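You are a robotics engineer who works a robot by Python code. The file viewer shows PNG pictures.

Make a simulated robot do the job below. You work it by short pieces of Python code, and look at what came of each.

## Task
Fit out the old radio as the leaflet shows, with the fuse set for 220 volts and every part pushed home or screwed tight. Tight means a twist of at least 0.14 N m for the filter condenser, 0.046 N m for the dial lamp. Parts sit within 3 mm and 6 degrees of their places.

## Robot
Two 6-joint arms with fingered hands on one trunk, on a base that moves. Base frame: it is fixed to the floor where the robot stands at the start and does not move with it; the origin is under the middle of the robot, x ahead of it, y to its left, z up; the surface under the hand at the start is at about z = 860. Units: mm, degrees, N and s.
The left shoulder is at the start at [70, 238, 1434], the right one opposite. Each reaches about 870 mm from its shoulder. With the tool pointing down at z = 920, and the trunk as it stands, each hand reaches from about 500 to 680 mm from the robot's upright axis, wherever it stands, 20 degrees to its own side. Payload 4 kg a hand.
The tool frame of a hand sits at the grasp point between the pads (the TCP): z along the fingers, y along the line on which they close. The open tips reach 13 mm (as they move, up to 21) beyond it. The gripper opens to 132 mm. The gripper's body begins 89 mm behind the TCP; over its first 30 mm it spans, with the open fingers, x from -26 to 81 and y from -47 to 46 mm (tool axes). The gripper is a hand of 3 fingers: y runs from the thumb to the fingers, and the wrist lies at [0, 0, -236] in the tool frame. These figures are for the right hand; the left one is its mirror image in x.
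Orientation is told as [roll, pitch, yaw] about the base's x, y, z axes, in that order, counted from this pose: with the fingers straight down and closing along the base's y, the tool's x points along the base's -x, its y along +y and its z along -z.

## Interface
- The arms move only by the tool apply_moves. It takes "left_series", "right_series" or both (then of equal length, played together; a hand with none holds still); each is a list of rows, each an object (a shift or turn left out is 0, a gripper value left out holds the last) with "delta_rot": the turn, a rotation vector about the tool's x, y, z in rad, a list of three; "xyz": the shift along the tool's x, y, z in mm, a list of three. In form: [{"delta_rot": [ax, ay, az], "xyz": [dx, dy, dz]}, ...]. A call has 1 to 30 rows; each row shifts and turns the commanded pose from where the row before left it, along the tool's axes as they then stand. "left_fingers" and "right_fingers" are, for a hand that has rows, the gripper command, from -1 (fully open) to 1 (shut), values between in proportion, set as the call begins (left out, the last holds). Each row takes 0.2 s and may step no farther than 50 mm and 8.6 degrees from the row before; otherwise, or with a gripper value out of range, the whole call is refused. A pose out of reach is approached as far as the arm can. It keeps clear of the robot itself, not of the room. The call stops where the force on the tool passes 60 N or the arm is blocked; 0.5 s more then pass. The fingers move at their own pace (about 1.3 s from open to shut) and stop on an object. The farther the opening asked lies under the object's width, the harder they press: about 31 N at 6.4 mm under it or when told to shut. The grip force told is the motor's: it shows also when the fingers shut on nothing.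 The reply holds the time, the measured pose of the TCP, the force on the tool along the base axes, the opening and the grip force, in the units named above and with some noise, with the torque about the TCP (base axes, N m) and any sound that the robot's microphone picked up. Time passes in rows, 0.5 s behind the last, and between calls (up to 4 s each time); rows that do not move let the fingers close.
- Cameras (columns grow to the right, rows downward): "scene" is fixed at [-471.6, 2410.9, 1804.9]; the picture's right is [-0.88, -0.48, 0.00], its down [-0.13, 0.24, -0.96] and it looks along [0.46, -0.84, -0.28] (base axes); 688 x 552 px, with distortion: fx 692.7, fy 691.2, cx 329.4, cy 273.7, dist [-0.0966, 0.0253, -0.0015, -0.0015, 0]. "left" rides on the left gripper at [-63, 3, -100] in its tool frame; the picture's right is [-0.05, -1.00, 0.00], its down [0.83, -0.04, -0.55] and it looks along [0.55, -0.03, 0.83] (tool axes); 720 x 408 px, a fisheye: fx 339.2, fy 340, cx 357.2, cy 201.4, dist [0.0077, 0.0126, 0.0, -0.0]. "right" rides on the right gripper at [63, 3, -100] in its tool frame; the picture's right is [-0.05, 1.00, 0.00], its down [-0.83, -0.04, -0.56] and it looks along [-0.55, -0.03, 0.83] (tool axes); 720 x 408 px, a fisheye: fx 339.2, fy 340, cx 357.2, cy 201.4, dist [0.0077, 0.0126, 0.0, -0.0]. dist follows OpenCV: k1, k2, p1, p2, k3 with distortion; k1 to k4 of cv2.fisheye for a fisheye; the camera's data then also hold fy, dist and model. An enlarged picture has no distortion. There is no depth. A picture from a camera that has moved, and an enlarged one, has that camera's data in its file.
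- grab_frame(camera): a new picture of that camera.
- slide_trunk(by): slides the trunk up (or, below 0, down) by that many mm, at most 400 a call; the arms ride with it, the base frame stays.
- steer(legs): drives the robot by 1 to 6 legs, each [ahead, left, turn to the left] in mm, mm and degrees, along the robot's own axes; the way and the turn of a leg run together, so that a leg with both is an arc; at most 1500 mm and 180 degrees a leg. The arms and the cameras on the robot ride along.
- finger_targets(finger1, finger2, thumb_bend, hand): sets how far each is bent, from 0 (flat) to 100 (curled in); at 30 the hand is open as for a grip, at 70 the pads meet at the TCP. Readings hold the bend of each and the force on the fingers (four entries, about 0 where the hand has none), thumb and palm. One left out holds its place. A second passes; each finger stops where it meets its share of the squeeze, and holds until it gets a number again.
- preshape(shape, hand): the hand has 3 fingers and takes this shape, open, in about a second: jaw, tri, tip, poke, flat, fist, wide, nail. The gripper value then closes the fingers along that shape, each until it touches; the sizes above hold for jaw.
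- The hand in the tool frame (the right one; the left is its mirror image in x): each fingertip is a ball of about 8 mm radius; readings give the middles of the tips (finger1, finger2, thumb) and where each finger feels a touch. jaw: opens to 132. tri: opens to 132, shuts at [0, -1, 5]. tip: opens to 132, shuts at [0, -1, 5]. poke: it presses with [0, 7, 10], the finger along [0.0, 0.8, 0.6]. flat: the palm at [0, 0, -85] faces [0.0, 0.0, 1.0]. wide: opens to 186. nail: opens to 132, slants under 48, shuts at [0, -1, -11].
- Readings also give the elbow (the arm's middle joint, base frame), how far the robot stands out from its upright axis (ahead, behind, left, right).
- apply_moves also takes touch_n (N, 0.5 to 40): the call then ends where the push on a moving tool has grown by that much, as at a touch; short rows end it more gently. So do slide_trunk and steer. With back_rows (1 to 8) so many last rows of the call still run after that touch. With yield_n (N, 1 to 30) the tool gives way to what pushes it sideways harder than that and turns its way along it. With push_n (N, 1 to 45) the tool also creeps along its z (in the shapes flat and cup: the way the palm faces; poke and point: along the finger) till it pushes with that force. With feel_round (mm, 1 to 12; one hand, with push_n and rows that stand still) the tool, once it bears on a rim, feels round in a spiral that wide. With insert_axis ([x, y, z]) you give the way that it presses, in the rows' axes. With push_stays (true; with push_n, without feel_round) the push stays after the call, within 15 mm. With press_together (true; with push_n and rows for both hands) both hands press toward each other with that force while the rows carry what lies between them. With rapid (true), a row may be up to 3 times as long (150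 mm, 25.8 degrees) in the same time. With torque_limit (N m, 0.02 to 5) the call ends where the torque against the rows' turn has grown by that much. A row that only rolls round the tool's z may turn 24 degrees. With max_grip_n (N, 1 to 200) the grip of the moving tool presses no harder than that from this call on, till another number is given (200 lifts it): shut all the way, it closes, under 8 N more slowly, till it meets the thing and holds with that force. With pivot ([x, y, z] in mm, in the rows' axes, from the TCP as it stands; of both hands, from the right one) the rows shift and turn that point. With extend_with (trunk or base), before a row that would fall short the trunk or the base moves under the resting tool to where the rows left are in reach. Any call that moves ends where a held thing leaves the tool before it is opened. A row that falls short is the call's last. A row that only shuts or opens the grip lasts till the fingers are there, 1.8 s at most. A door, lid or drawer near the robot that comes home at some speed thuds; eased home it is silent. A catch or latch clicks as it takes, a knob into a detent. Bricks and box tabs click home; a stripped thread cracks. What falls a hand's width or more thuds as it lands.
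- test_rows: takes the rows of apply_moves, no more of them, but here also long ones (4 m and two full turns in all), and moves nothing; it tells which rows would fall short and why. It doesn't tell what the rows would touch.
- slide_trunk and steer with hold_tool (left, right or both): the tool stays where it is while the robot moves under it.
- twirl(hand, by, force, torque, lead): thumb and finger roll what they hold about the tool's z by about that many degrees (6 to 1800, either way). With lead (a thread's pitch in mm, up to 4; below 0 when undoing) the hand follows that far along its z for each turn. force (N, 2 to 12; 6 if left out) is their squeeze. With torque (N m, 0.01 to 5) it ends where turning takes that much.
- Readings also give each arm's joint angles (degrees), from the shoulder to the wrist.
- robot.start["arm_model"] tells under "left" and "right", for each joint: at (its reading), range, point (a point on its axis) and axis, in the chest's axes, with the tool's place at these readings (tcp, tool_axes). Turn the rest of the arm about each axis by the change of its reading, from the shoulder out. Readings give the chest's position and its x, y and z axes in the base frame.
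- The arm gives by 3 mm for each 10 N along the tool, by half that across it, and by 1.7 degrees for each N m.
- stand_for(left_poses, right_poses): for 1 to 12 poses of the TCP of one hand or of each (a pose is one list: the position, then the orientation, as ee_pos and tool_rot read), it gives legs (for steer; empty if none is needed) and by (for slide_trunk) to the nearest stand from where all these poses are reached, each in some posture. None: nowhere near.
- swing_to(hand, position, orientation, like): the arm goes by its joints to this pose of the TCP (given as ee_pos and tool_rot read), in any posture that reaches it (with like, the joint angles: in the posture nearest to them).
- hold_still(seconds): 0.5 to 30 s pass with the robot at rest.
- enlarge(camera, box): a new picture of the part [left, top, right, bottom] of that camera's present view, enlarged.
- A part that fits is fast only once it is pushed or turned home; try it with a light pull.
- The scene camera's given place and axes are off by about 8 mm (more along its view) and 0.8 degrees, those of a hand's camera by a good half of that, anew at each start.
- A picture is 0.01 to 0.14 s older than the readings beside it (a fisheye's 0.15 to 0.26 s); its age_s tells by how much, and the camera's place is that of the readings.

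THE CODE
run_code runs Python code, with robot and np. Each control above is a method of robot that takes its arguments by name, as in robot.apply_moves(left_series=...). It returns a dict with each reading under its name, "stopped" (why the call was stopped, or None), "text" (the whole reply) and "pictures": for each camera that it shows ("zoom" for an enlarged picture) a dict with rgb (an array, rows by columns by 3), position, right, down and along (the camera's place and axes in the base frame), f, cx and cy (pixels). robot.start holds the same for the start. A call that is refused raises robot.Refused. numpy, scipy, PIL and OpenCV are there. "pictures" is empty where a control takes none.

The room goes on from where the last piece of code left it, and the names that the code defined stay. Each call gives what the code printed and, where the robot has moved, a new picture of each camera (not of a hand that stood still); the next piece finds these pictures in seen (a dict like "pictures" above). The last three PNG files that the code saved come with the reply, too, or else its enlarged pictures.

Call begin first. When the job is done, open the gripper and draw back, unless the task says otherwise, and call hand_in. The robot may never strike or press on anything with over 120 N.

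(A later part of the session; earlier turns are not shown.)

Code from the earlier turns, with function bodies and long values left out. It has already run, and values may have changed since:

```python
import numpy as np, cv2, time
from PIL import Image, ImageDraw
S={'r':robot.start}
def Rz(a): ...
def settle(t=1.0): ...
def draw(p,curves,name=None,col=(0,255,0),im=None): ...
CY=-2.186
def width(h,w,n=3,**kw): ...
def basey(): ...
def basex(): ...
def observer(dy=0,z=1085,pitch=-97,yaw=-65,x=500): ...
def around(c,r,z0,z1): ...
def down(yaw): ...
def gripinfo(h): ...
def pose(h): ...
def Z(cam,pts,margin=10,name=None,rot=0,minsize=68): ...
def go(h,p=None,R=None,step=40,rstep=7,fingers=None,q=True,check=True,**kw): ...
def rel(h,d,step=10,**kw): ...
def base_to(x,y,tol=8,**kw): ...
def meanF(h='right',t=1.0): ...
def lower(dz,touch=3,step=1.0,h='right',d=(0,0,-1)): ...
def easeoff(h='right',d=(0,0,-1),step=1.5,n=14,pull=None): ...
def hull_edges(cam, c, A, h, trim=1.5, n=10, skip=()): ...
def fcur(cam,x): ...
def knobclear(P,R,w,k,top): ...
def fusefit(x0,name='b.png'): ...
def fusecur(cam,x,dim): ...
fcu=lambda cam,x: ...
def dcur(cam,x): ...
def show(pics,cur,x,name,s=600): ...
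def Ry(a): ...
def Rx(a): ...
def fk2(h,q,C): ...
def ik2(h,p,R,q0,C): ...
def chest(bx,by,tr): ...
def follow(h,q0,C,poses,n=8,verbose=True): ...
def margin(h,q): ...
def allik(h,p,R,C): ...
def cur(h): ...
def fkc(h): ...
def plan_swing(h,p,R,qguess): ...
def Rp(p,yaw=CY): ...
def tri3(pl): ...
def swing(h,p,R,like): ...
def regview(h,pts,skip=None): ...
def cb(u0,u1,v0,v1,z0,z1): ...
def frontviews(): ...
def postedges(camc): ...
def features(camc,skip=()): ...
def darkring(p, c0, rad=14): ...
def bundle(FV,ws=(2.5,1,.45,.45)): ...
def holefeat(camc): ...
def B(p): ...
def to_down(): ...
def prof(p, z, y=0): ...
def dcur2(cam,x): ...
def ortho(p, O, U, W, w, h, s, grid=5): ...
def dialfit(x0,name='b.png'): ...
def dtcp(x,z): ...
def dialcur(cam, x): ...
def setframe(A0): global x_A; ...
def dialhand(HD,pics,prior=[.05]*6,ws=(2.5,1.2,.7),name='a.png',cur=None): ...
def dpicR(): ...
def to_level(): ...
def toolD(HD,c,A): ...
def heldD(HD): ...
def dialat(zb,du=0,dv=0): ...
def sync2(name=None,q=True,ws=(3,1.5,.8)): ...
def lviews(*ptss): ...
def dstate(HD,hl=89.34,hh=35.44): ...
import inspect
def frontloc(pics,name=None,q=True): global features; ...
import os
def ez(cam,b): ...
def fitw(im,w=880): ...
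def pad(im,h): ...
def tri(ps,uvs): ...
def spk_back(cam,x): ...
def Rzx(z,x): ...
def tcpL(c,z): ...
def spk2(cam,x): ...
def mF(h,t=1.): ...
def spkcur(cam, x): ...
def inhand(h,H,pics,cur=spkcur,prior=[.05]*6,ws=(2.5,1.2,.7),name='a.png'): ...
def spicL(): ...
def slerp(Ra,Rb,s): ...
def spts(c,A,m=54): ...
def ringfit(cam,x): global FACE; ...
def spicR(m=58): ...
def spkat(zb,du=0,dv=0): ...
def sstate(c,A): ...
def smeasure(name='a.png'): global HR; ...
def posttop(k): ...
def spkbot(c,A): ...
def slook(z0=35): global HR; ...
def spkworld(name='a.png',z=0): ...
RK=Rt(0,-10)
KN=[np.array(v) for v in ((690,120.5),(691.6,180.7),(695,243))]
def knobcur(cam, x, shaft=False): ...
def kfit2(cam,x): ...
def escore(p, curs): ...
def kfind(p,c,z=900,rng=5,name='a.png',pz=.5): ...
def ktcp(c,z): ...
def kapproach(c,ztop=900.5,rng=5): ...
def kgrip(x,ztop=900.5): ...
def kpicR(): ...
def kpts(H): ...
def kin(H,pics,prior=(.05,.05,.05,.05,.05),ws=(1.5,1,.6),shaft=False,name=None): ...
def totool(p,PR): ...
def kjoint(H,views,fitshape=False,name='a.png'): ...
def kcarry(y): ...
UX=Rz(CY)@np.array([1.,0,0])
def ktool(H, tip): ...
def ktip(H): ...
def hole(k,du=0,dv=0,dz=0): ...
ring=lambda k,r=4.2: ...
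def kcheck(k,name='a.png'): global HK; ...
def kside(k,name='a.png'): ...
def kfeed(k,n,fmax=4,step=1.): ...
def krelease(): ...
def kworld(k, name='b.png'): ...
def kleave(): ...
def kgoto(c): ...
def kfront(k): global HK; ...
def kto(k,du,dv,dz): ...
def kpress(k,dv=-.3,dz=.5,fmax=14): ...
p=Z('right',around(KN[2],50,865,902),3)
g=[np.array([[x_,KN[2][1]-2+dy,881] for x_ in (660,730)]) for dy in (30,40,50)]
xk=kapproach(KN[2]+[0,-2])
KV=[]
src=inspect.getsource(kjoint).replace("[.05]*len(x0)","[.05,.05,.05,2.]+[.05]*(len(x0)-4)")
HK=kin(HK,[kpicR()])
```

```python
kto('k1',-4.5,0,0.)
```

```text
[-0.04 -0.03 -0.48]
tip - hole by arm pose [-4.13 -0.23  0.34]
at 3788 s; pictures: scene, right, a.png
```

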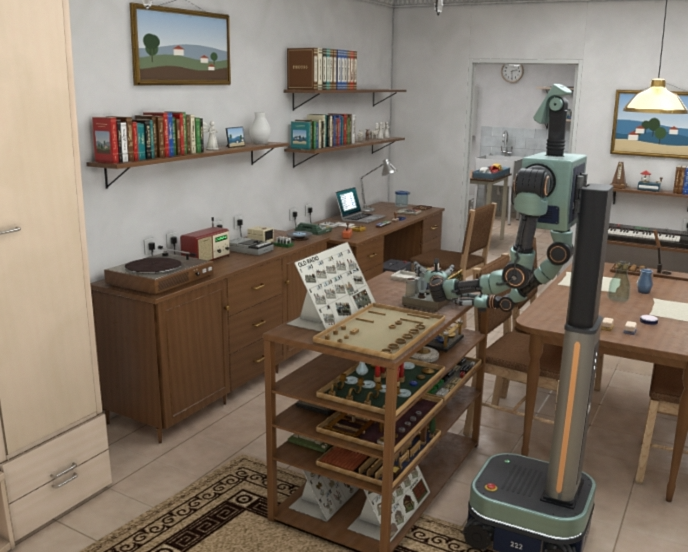

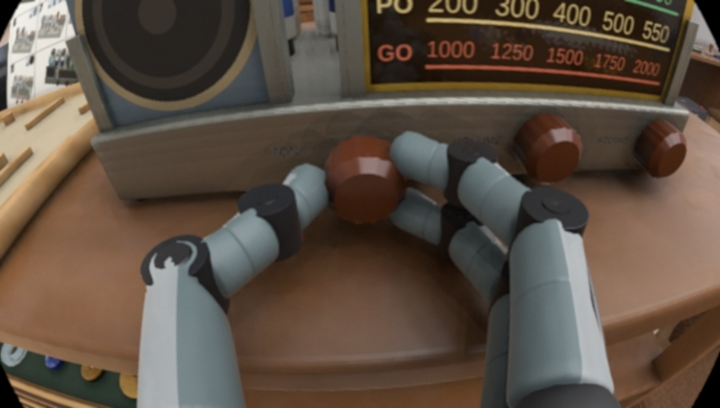

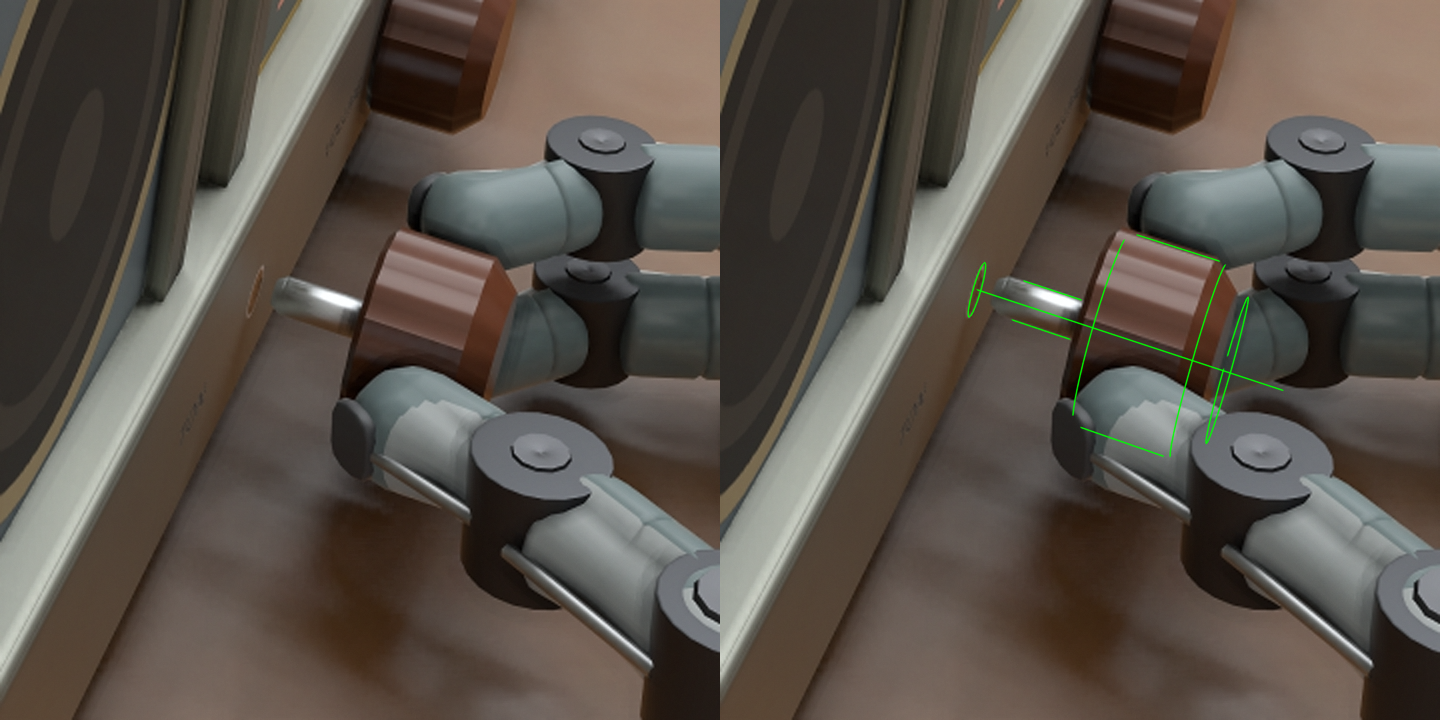

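```python
rel('right',[0,0,-.2],check=False)
print(kfeed('k1',20,fmax=2.8));kside('k1');gripinfo('right')
```

```text
0 [ 0.1 -0.2 -0.1] depth -3.0 23.3
1 [-0.2 -0.3 -0.3] depth -1.9 23.3
2 [-0.3 -0.  -0.2] depth -1.0 23.3
3 [ 0.1 -0.3 -0.3] depth 0.1 23.3
4 [-1.1  1.4 -1. ] depth 1.1 23.3
5 [-2.1  1.3 -0.9] depth 2.1 23.4
6 [-1.   2.3 -1.6] depth 3.2 23.4
7 [-0.3  0.8 -0.2] depth 4.3 23.4
8 [ 0.   0.6 -0.1] depth 5.3 23.4
9 [ 0.1 -0.1  0. ] depth 6.5 23.4
10 [-0.2  1.   0.4] depth 7.5 23.4
11 [-0.7  1.5 -0.1] depth 8.5 23.4
12 [-0.6  0.5  0.4] depth 9.5 23.4
13 [-1.   1.1  0.8] depth 10.4 23.4
14 [-0.1  0.2 -0. ] depth 11.6 23.4
15 [ 0.1  0.1 -0.2] depth 12.7 23.4
16 [ 0.  -0.   0.5] depth 13.7 23.4
17 [-1.5  0.6  0.3] depth 14.6 23.4
   ** t=3815.7 heard: snap
18 [-4.3  1.7  1.9] depth 15.4 23.3
snap
tip - hole by arm pose [15.42  0.3   1.12]
w 23.3 g 15.4 ff [8.4, 8.7, 0.0, 0.1, 15.8, 0.0] tips [[11.8, 18.6, 5.8], [-12.0, 18.1, 4.4], [0.5, -19.0, 4.4]]
at 3816 s; pictures: scene, right, a.png
```

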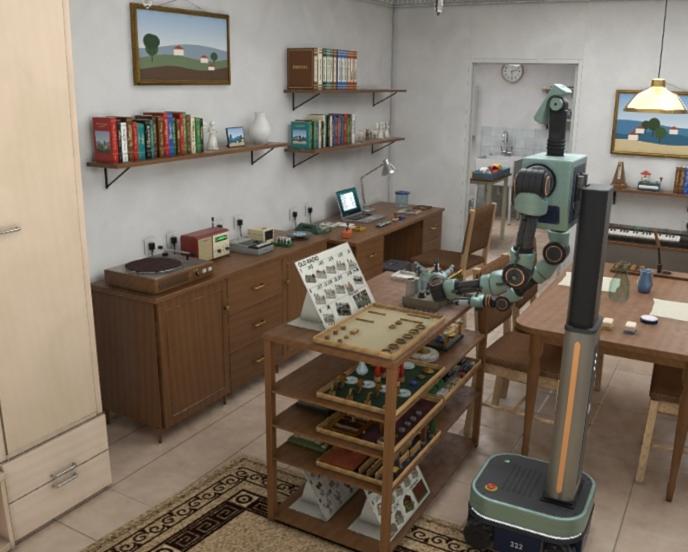

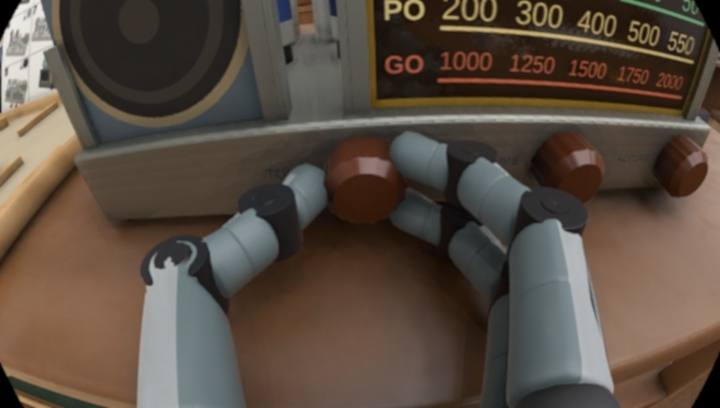

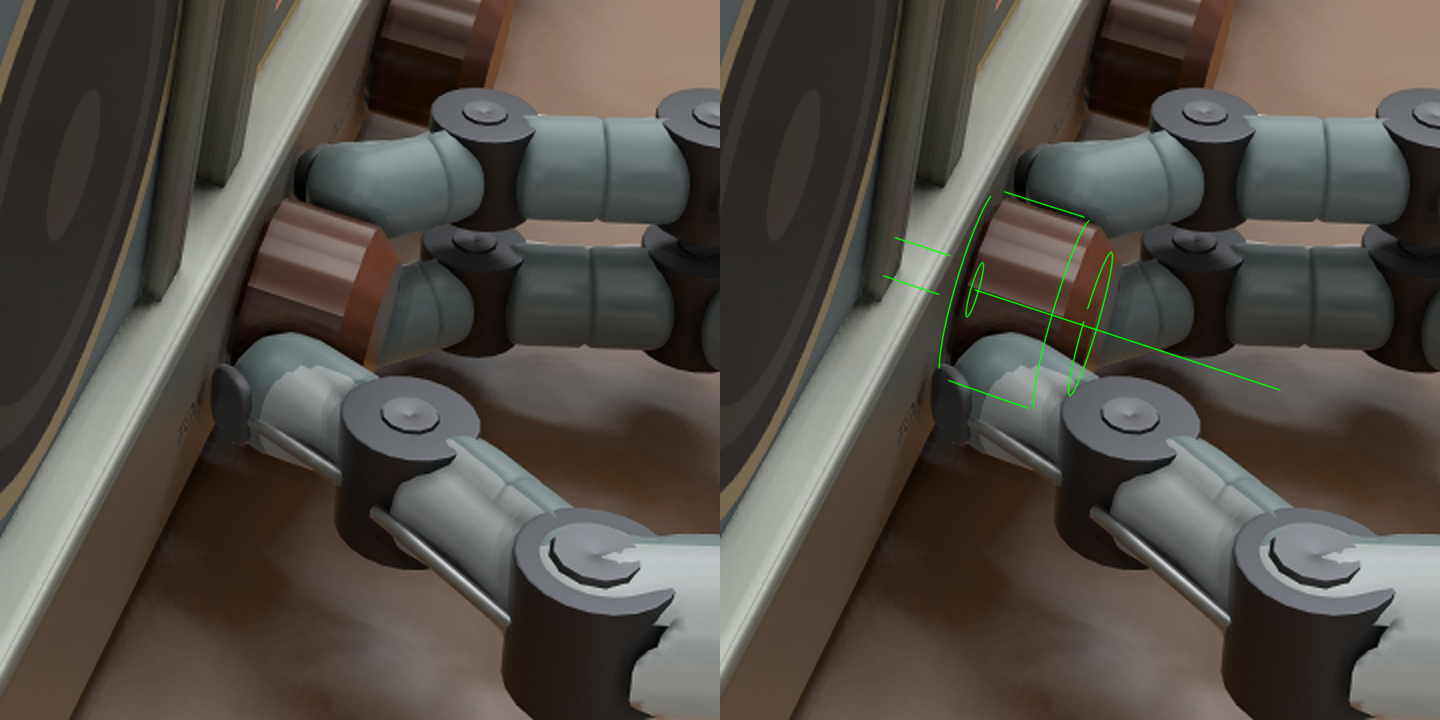

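```python
F=easeoff(d=UX,step=.8,pull=2)
rel('right',UX*1.0,check=False);print(meanF())
width('right',38,4);settle(.5);print(meanF())
lower(28,touch=2.5,step=2,d=-UX);settle(.7)
res=kworld('k1')
```

```text
eased 5 [ 2.1 -0.2  1.2]
[ 1.7  -0.19  1.03]
[-0.22 -0.02 -0.24]
moved [-27.8   1.2   0. ] F [0.0, 0.8, -0.3] stop 
  top - hole [-18.91   0.22  -0.56] tilt [ 0.3 -0.1]
  top - hole [-18.75  -0.11  -0.06] tilt [-1.1  0.3]
at 3832 s; pictures: scene, right, b.png
```

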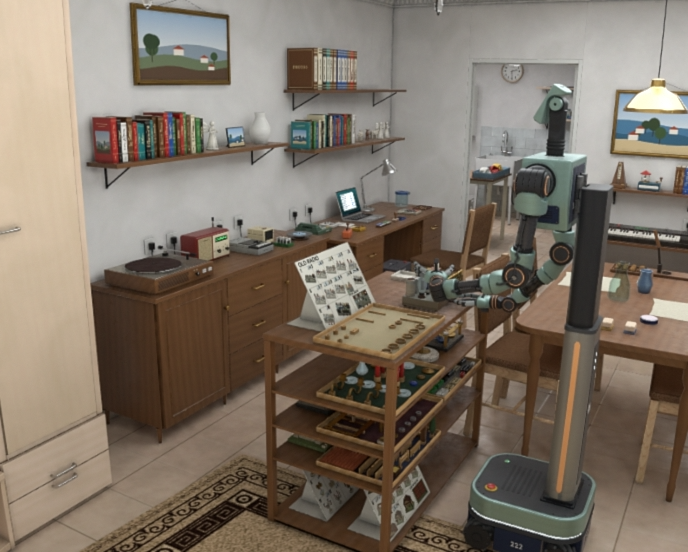

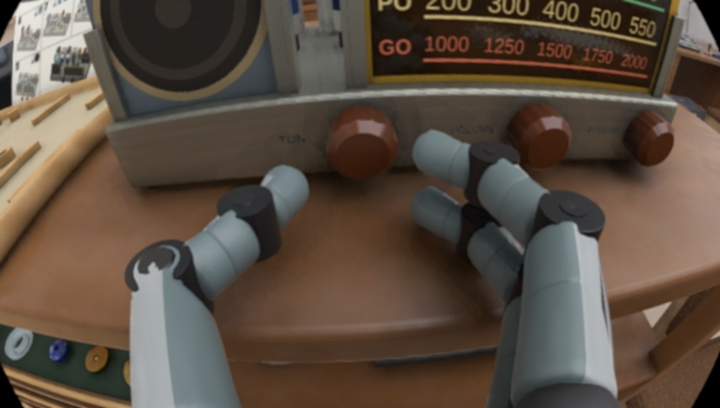

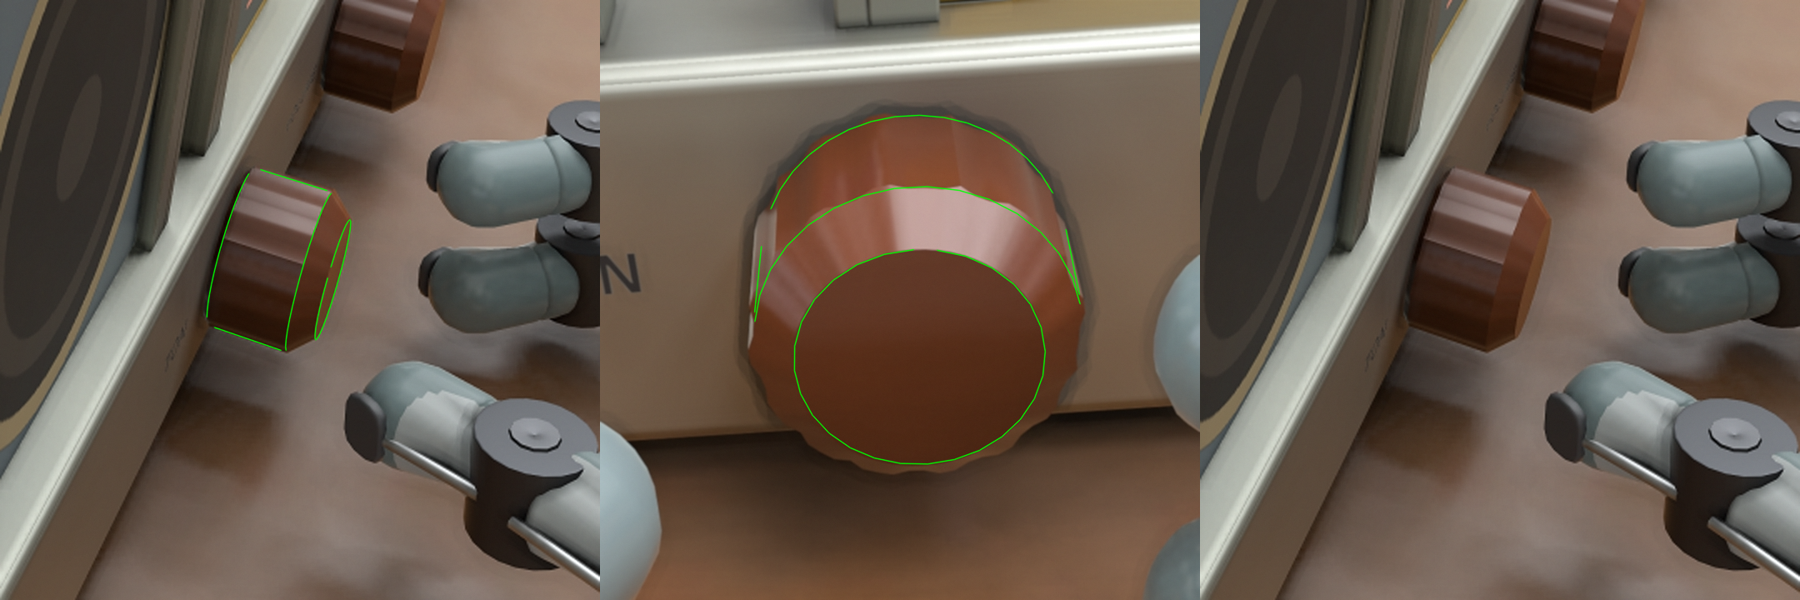

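```python
rel('right',-UX*25+[0,0,12],step=5,touch_n=3)
P=pose('right')[0];go('right',[P[0],P[1],960],Rz(CY)@Rzx([1,0,0],[0,0,1]),step=15)
go('right',[375,-450,1060],Rzx([1,0,0],[0,0,1]),step=20);width('right',132,6);observer();settle(.8)
a=Z('right',cb(-160,20,-300,30,-44,110),0);b=Z('left',cb(-160,40,-300,30,-44,110),0)
Image.fromarray(np.hstack([a['rgb'],b['rgb']])).save('a.png')
zs=[Z('right',cb(-70,30,v0,v1,0,110),0) for v0,v1 in ((-80,30),(-190,-70),(-300,-180))]
Image.fromarray(np.hstack([cv2.resize(p['rgb'],(600,600),interpolation=cv2.INTER_AREA) for p in zs])).save('b.png')
```

```text
at 3841 s; pictures: scene, right, left, a.png, b.png
```

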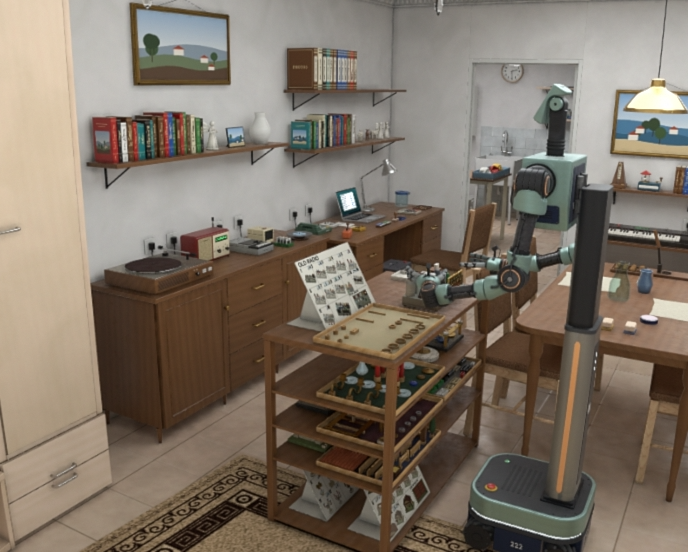

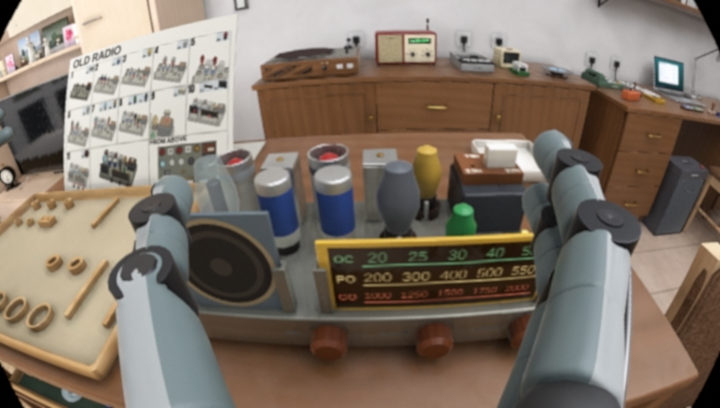

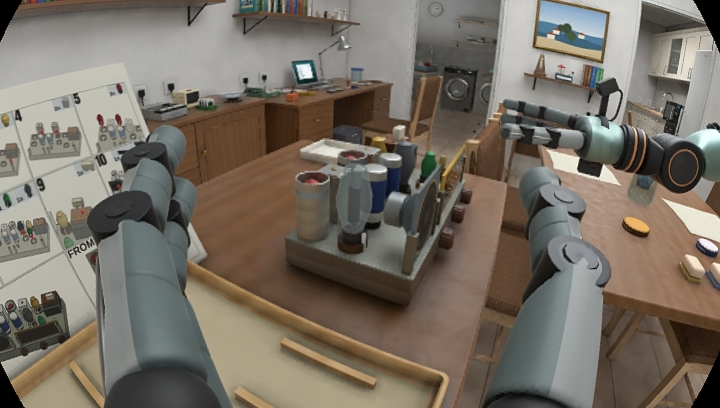

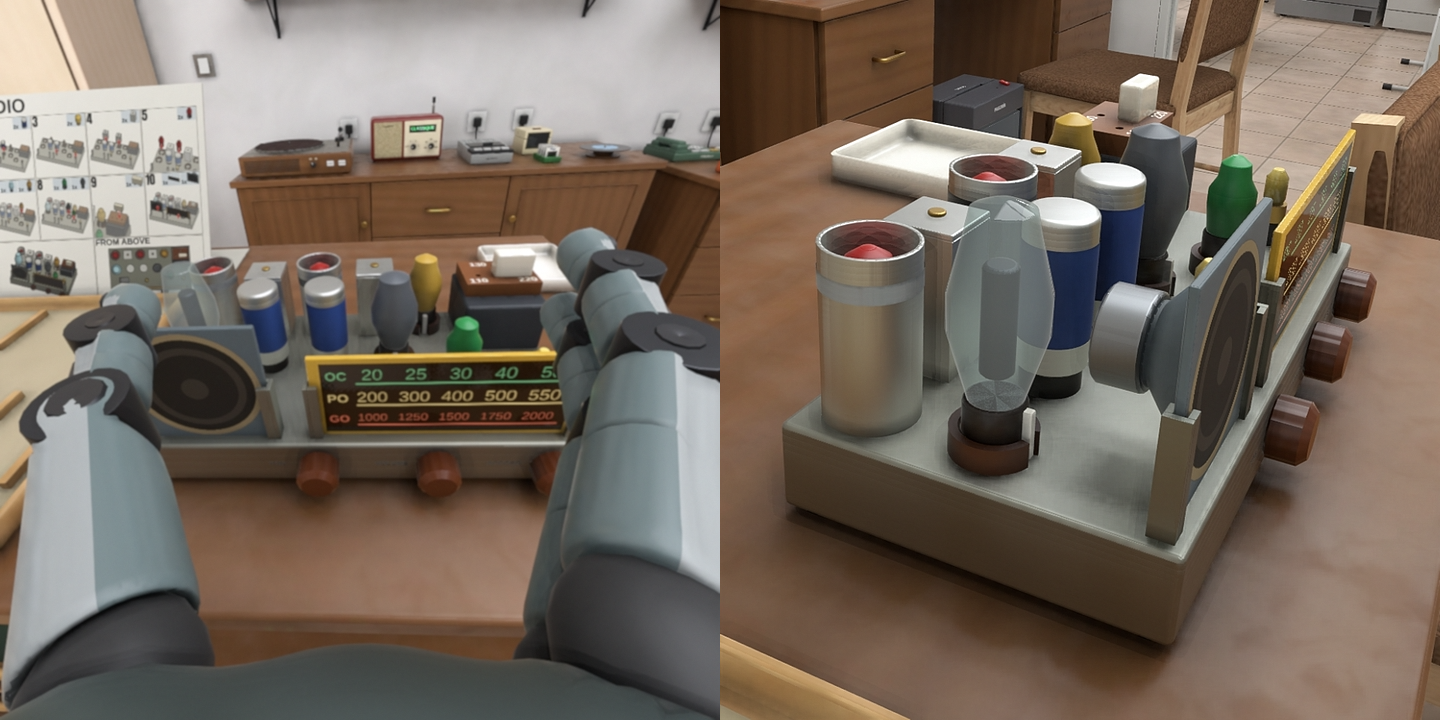

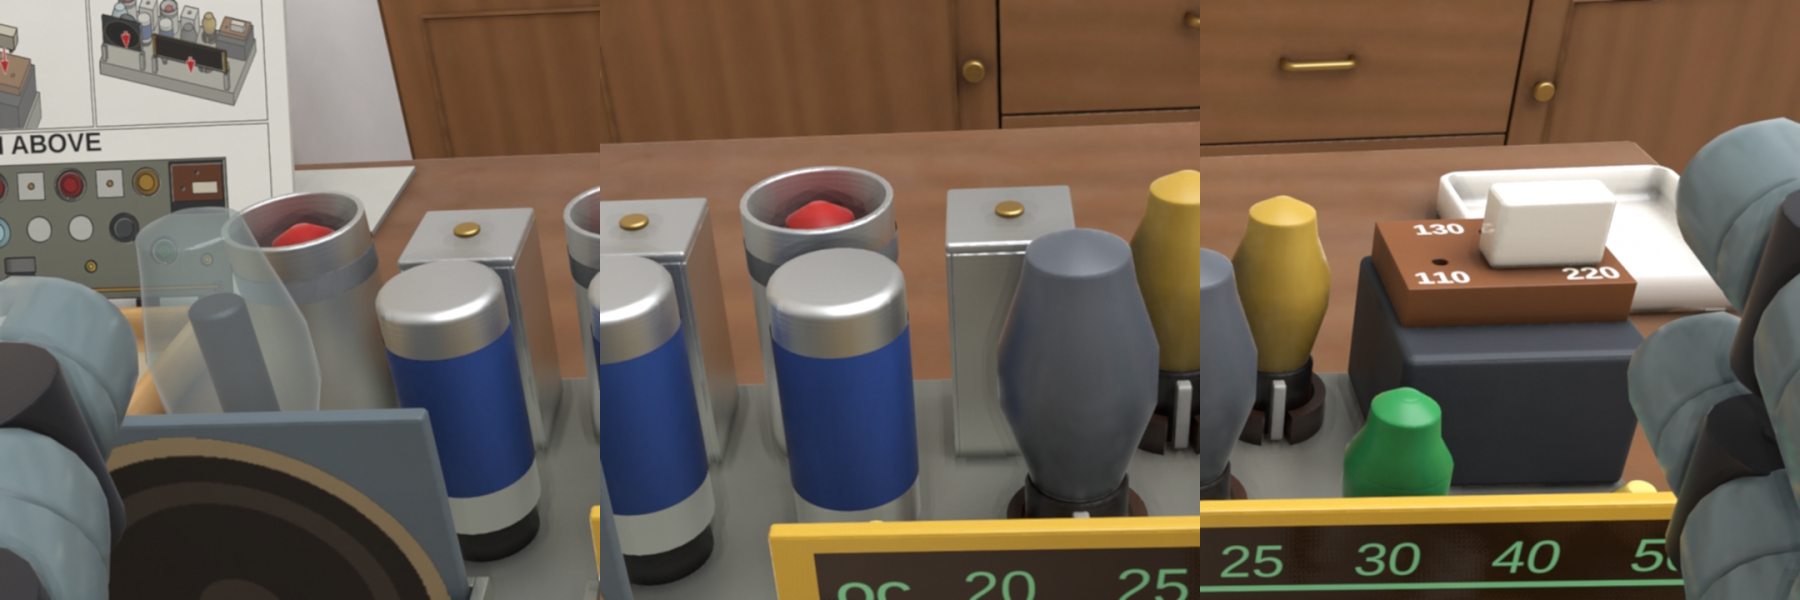

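```python
base_to(basex()-120,basey())
settle(2)
print(S['r']['left_width'],S['r']['right_width'],S['r']['left_ee_pos'],S['r']['right_ee_pos'],meanF('left'),meanF('right'))
a=Z('right',cb(-165,20,-300,30,-44,110),4);b=Z('left',cb(-165,40,-300,30,-44,110),4)
Image.fromarray(np.hstack([a['rgb'],b['rgb']])).save('a.png')
```

```text
base [-185.3, -125.3, 0.3]
130.7 131.9 [317.0, -91.2, 1086.2] [261.6, -443.1, 1060.0] [-0.25  0.06 -0.05] [ 0.07 -0.01 -0.01]
at 3848 s; pictures: scene, right, left, a.png
```

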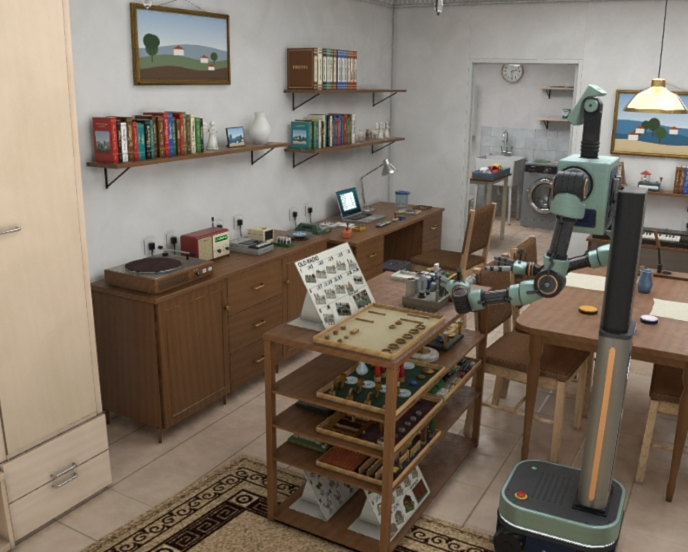

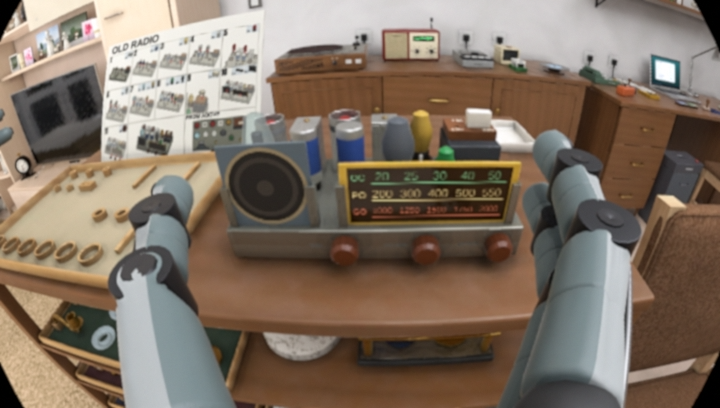

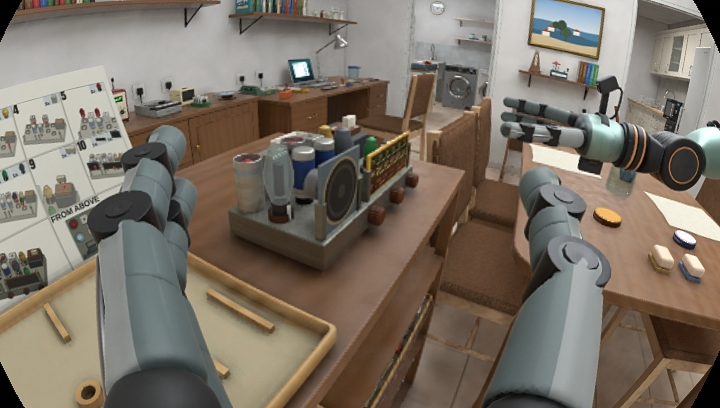

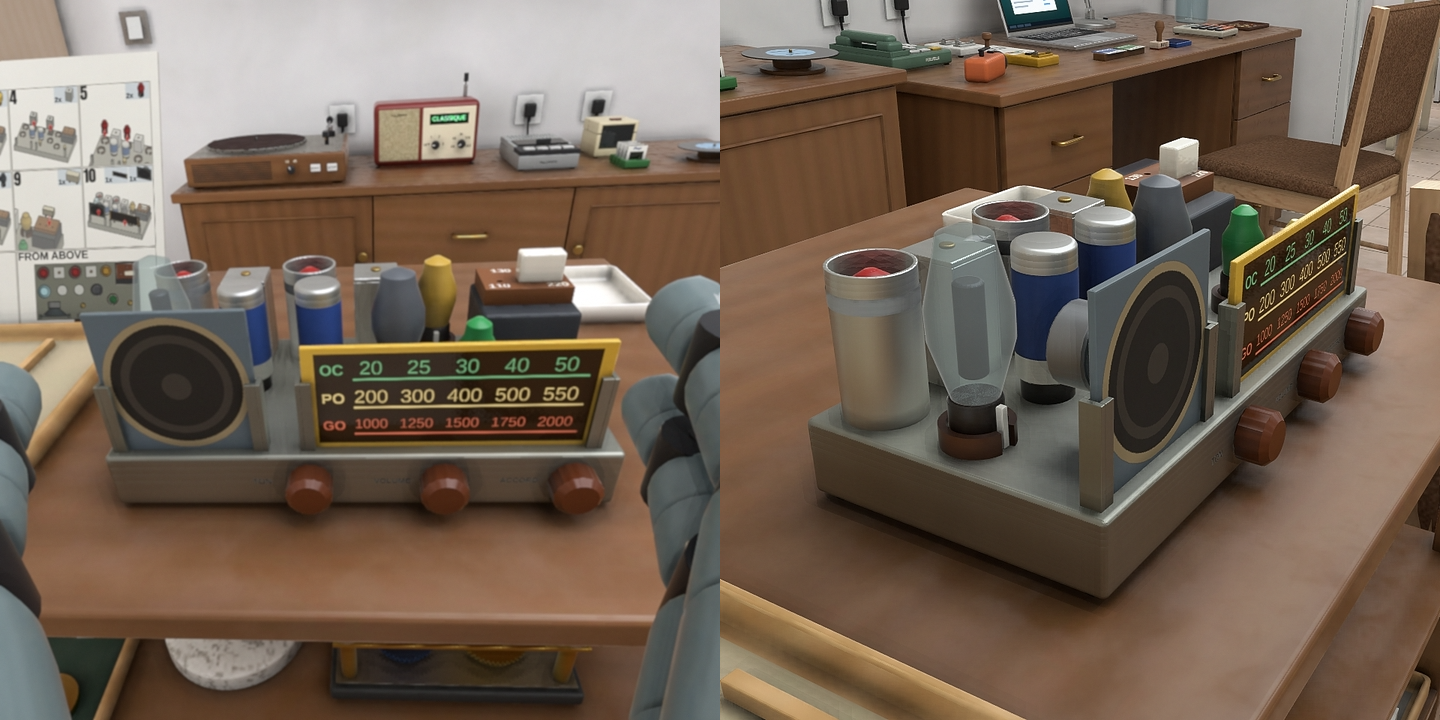

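Request:
hand_in()

```text
Handed in.
```

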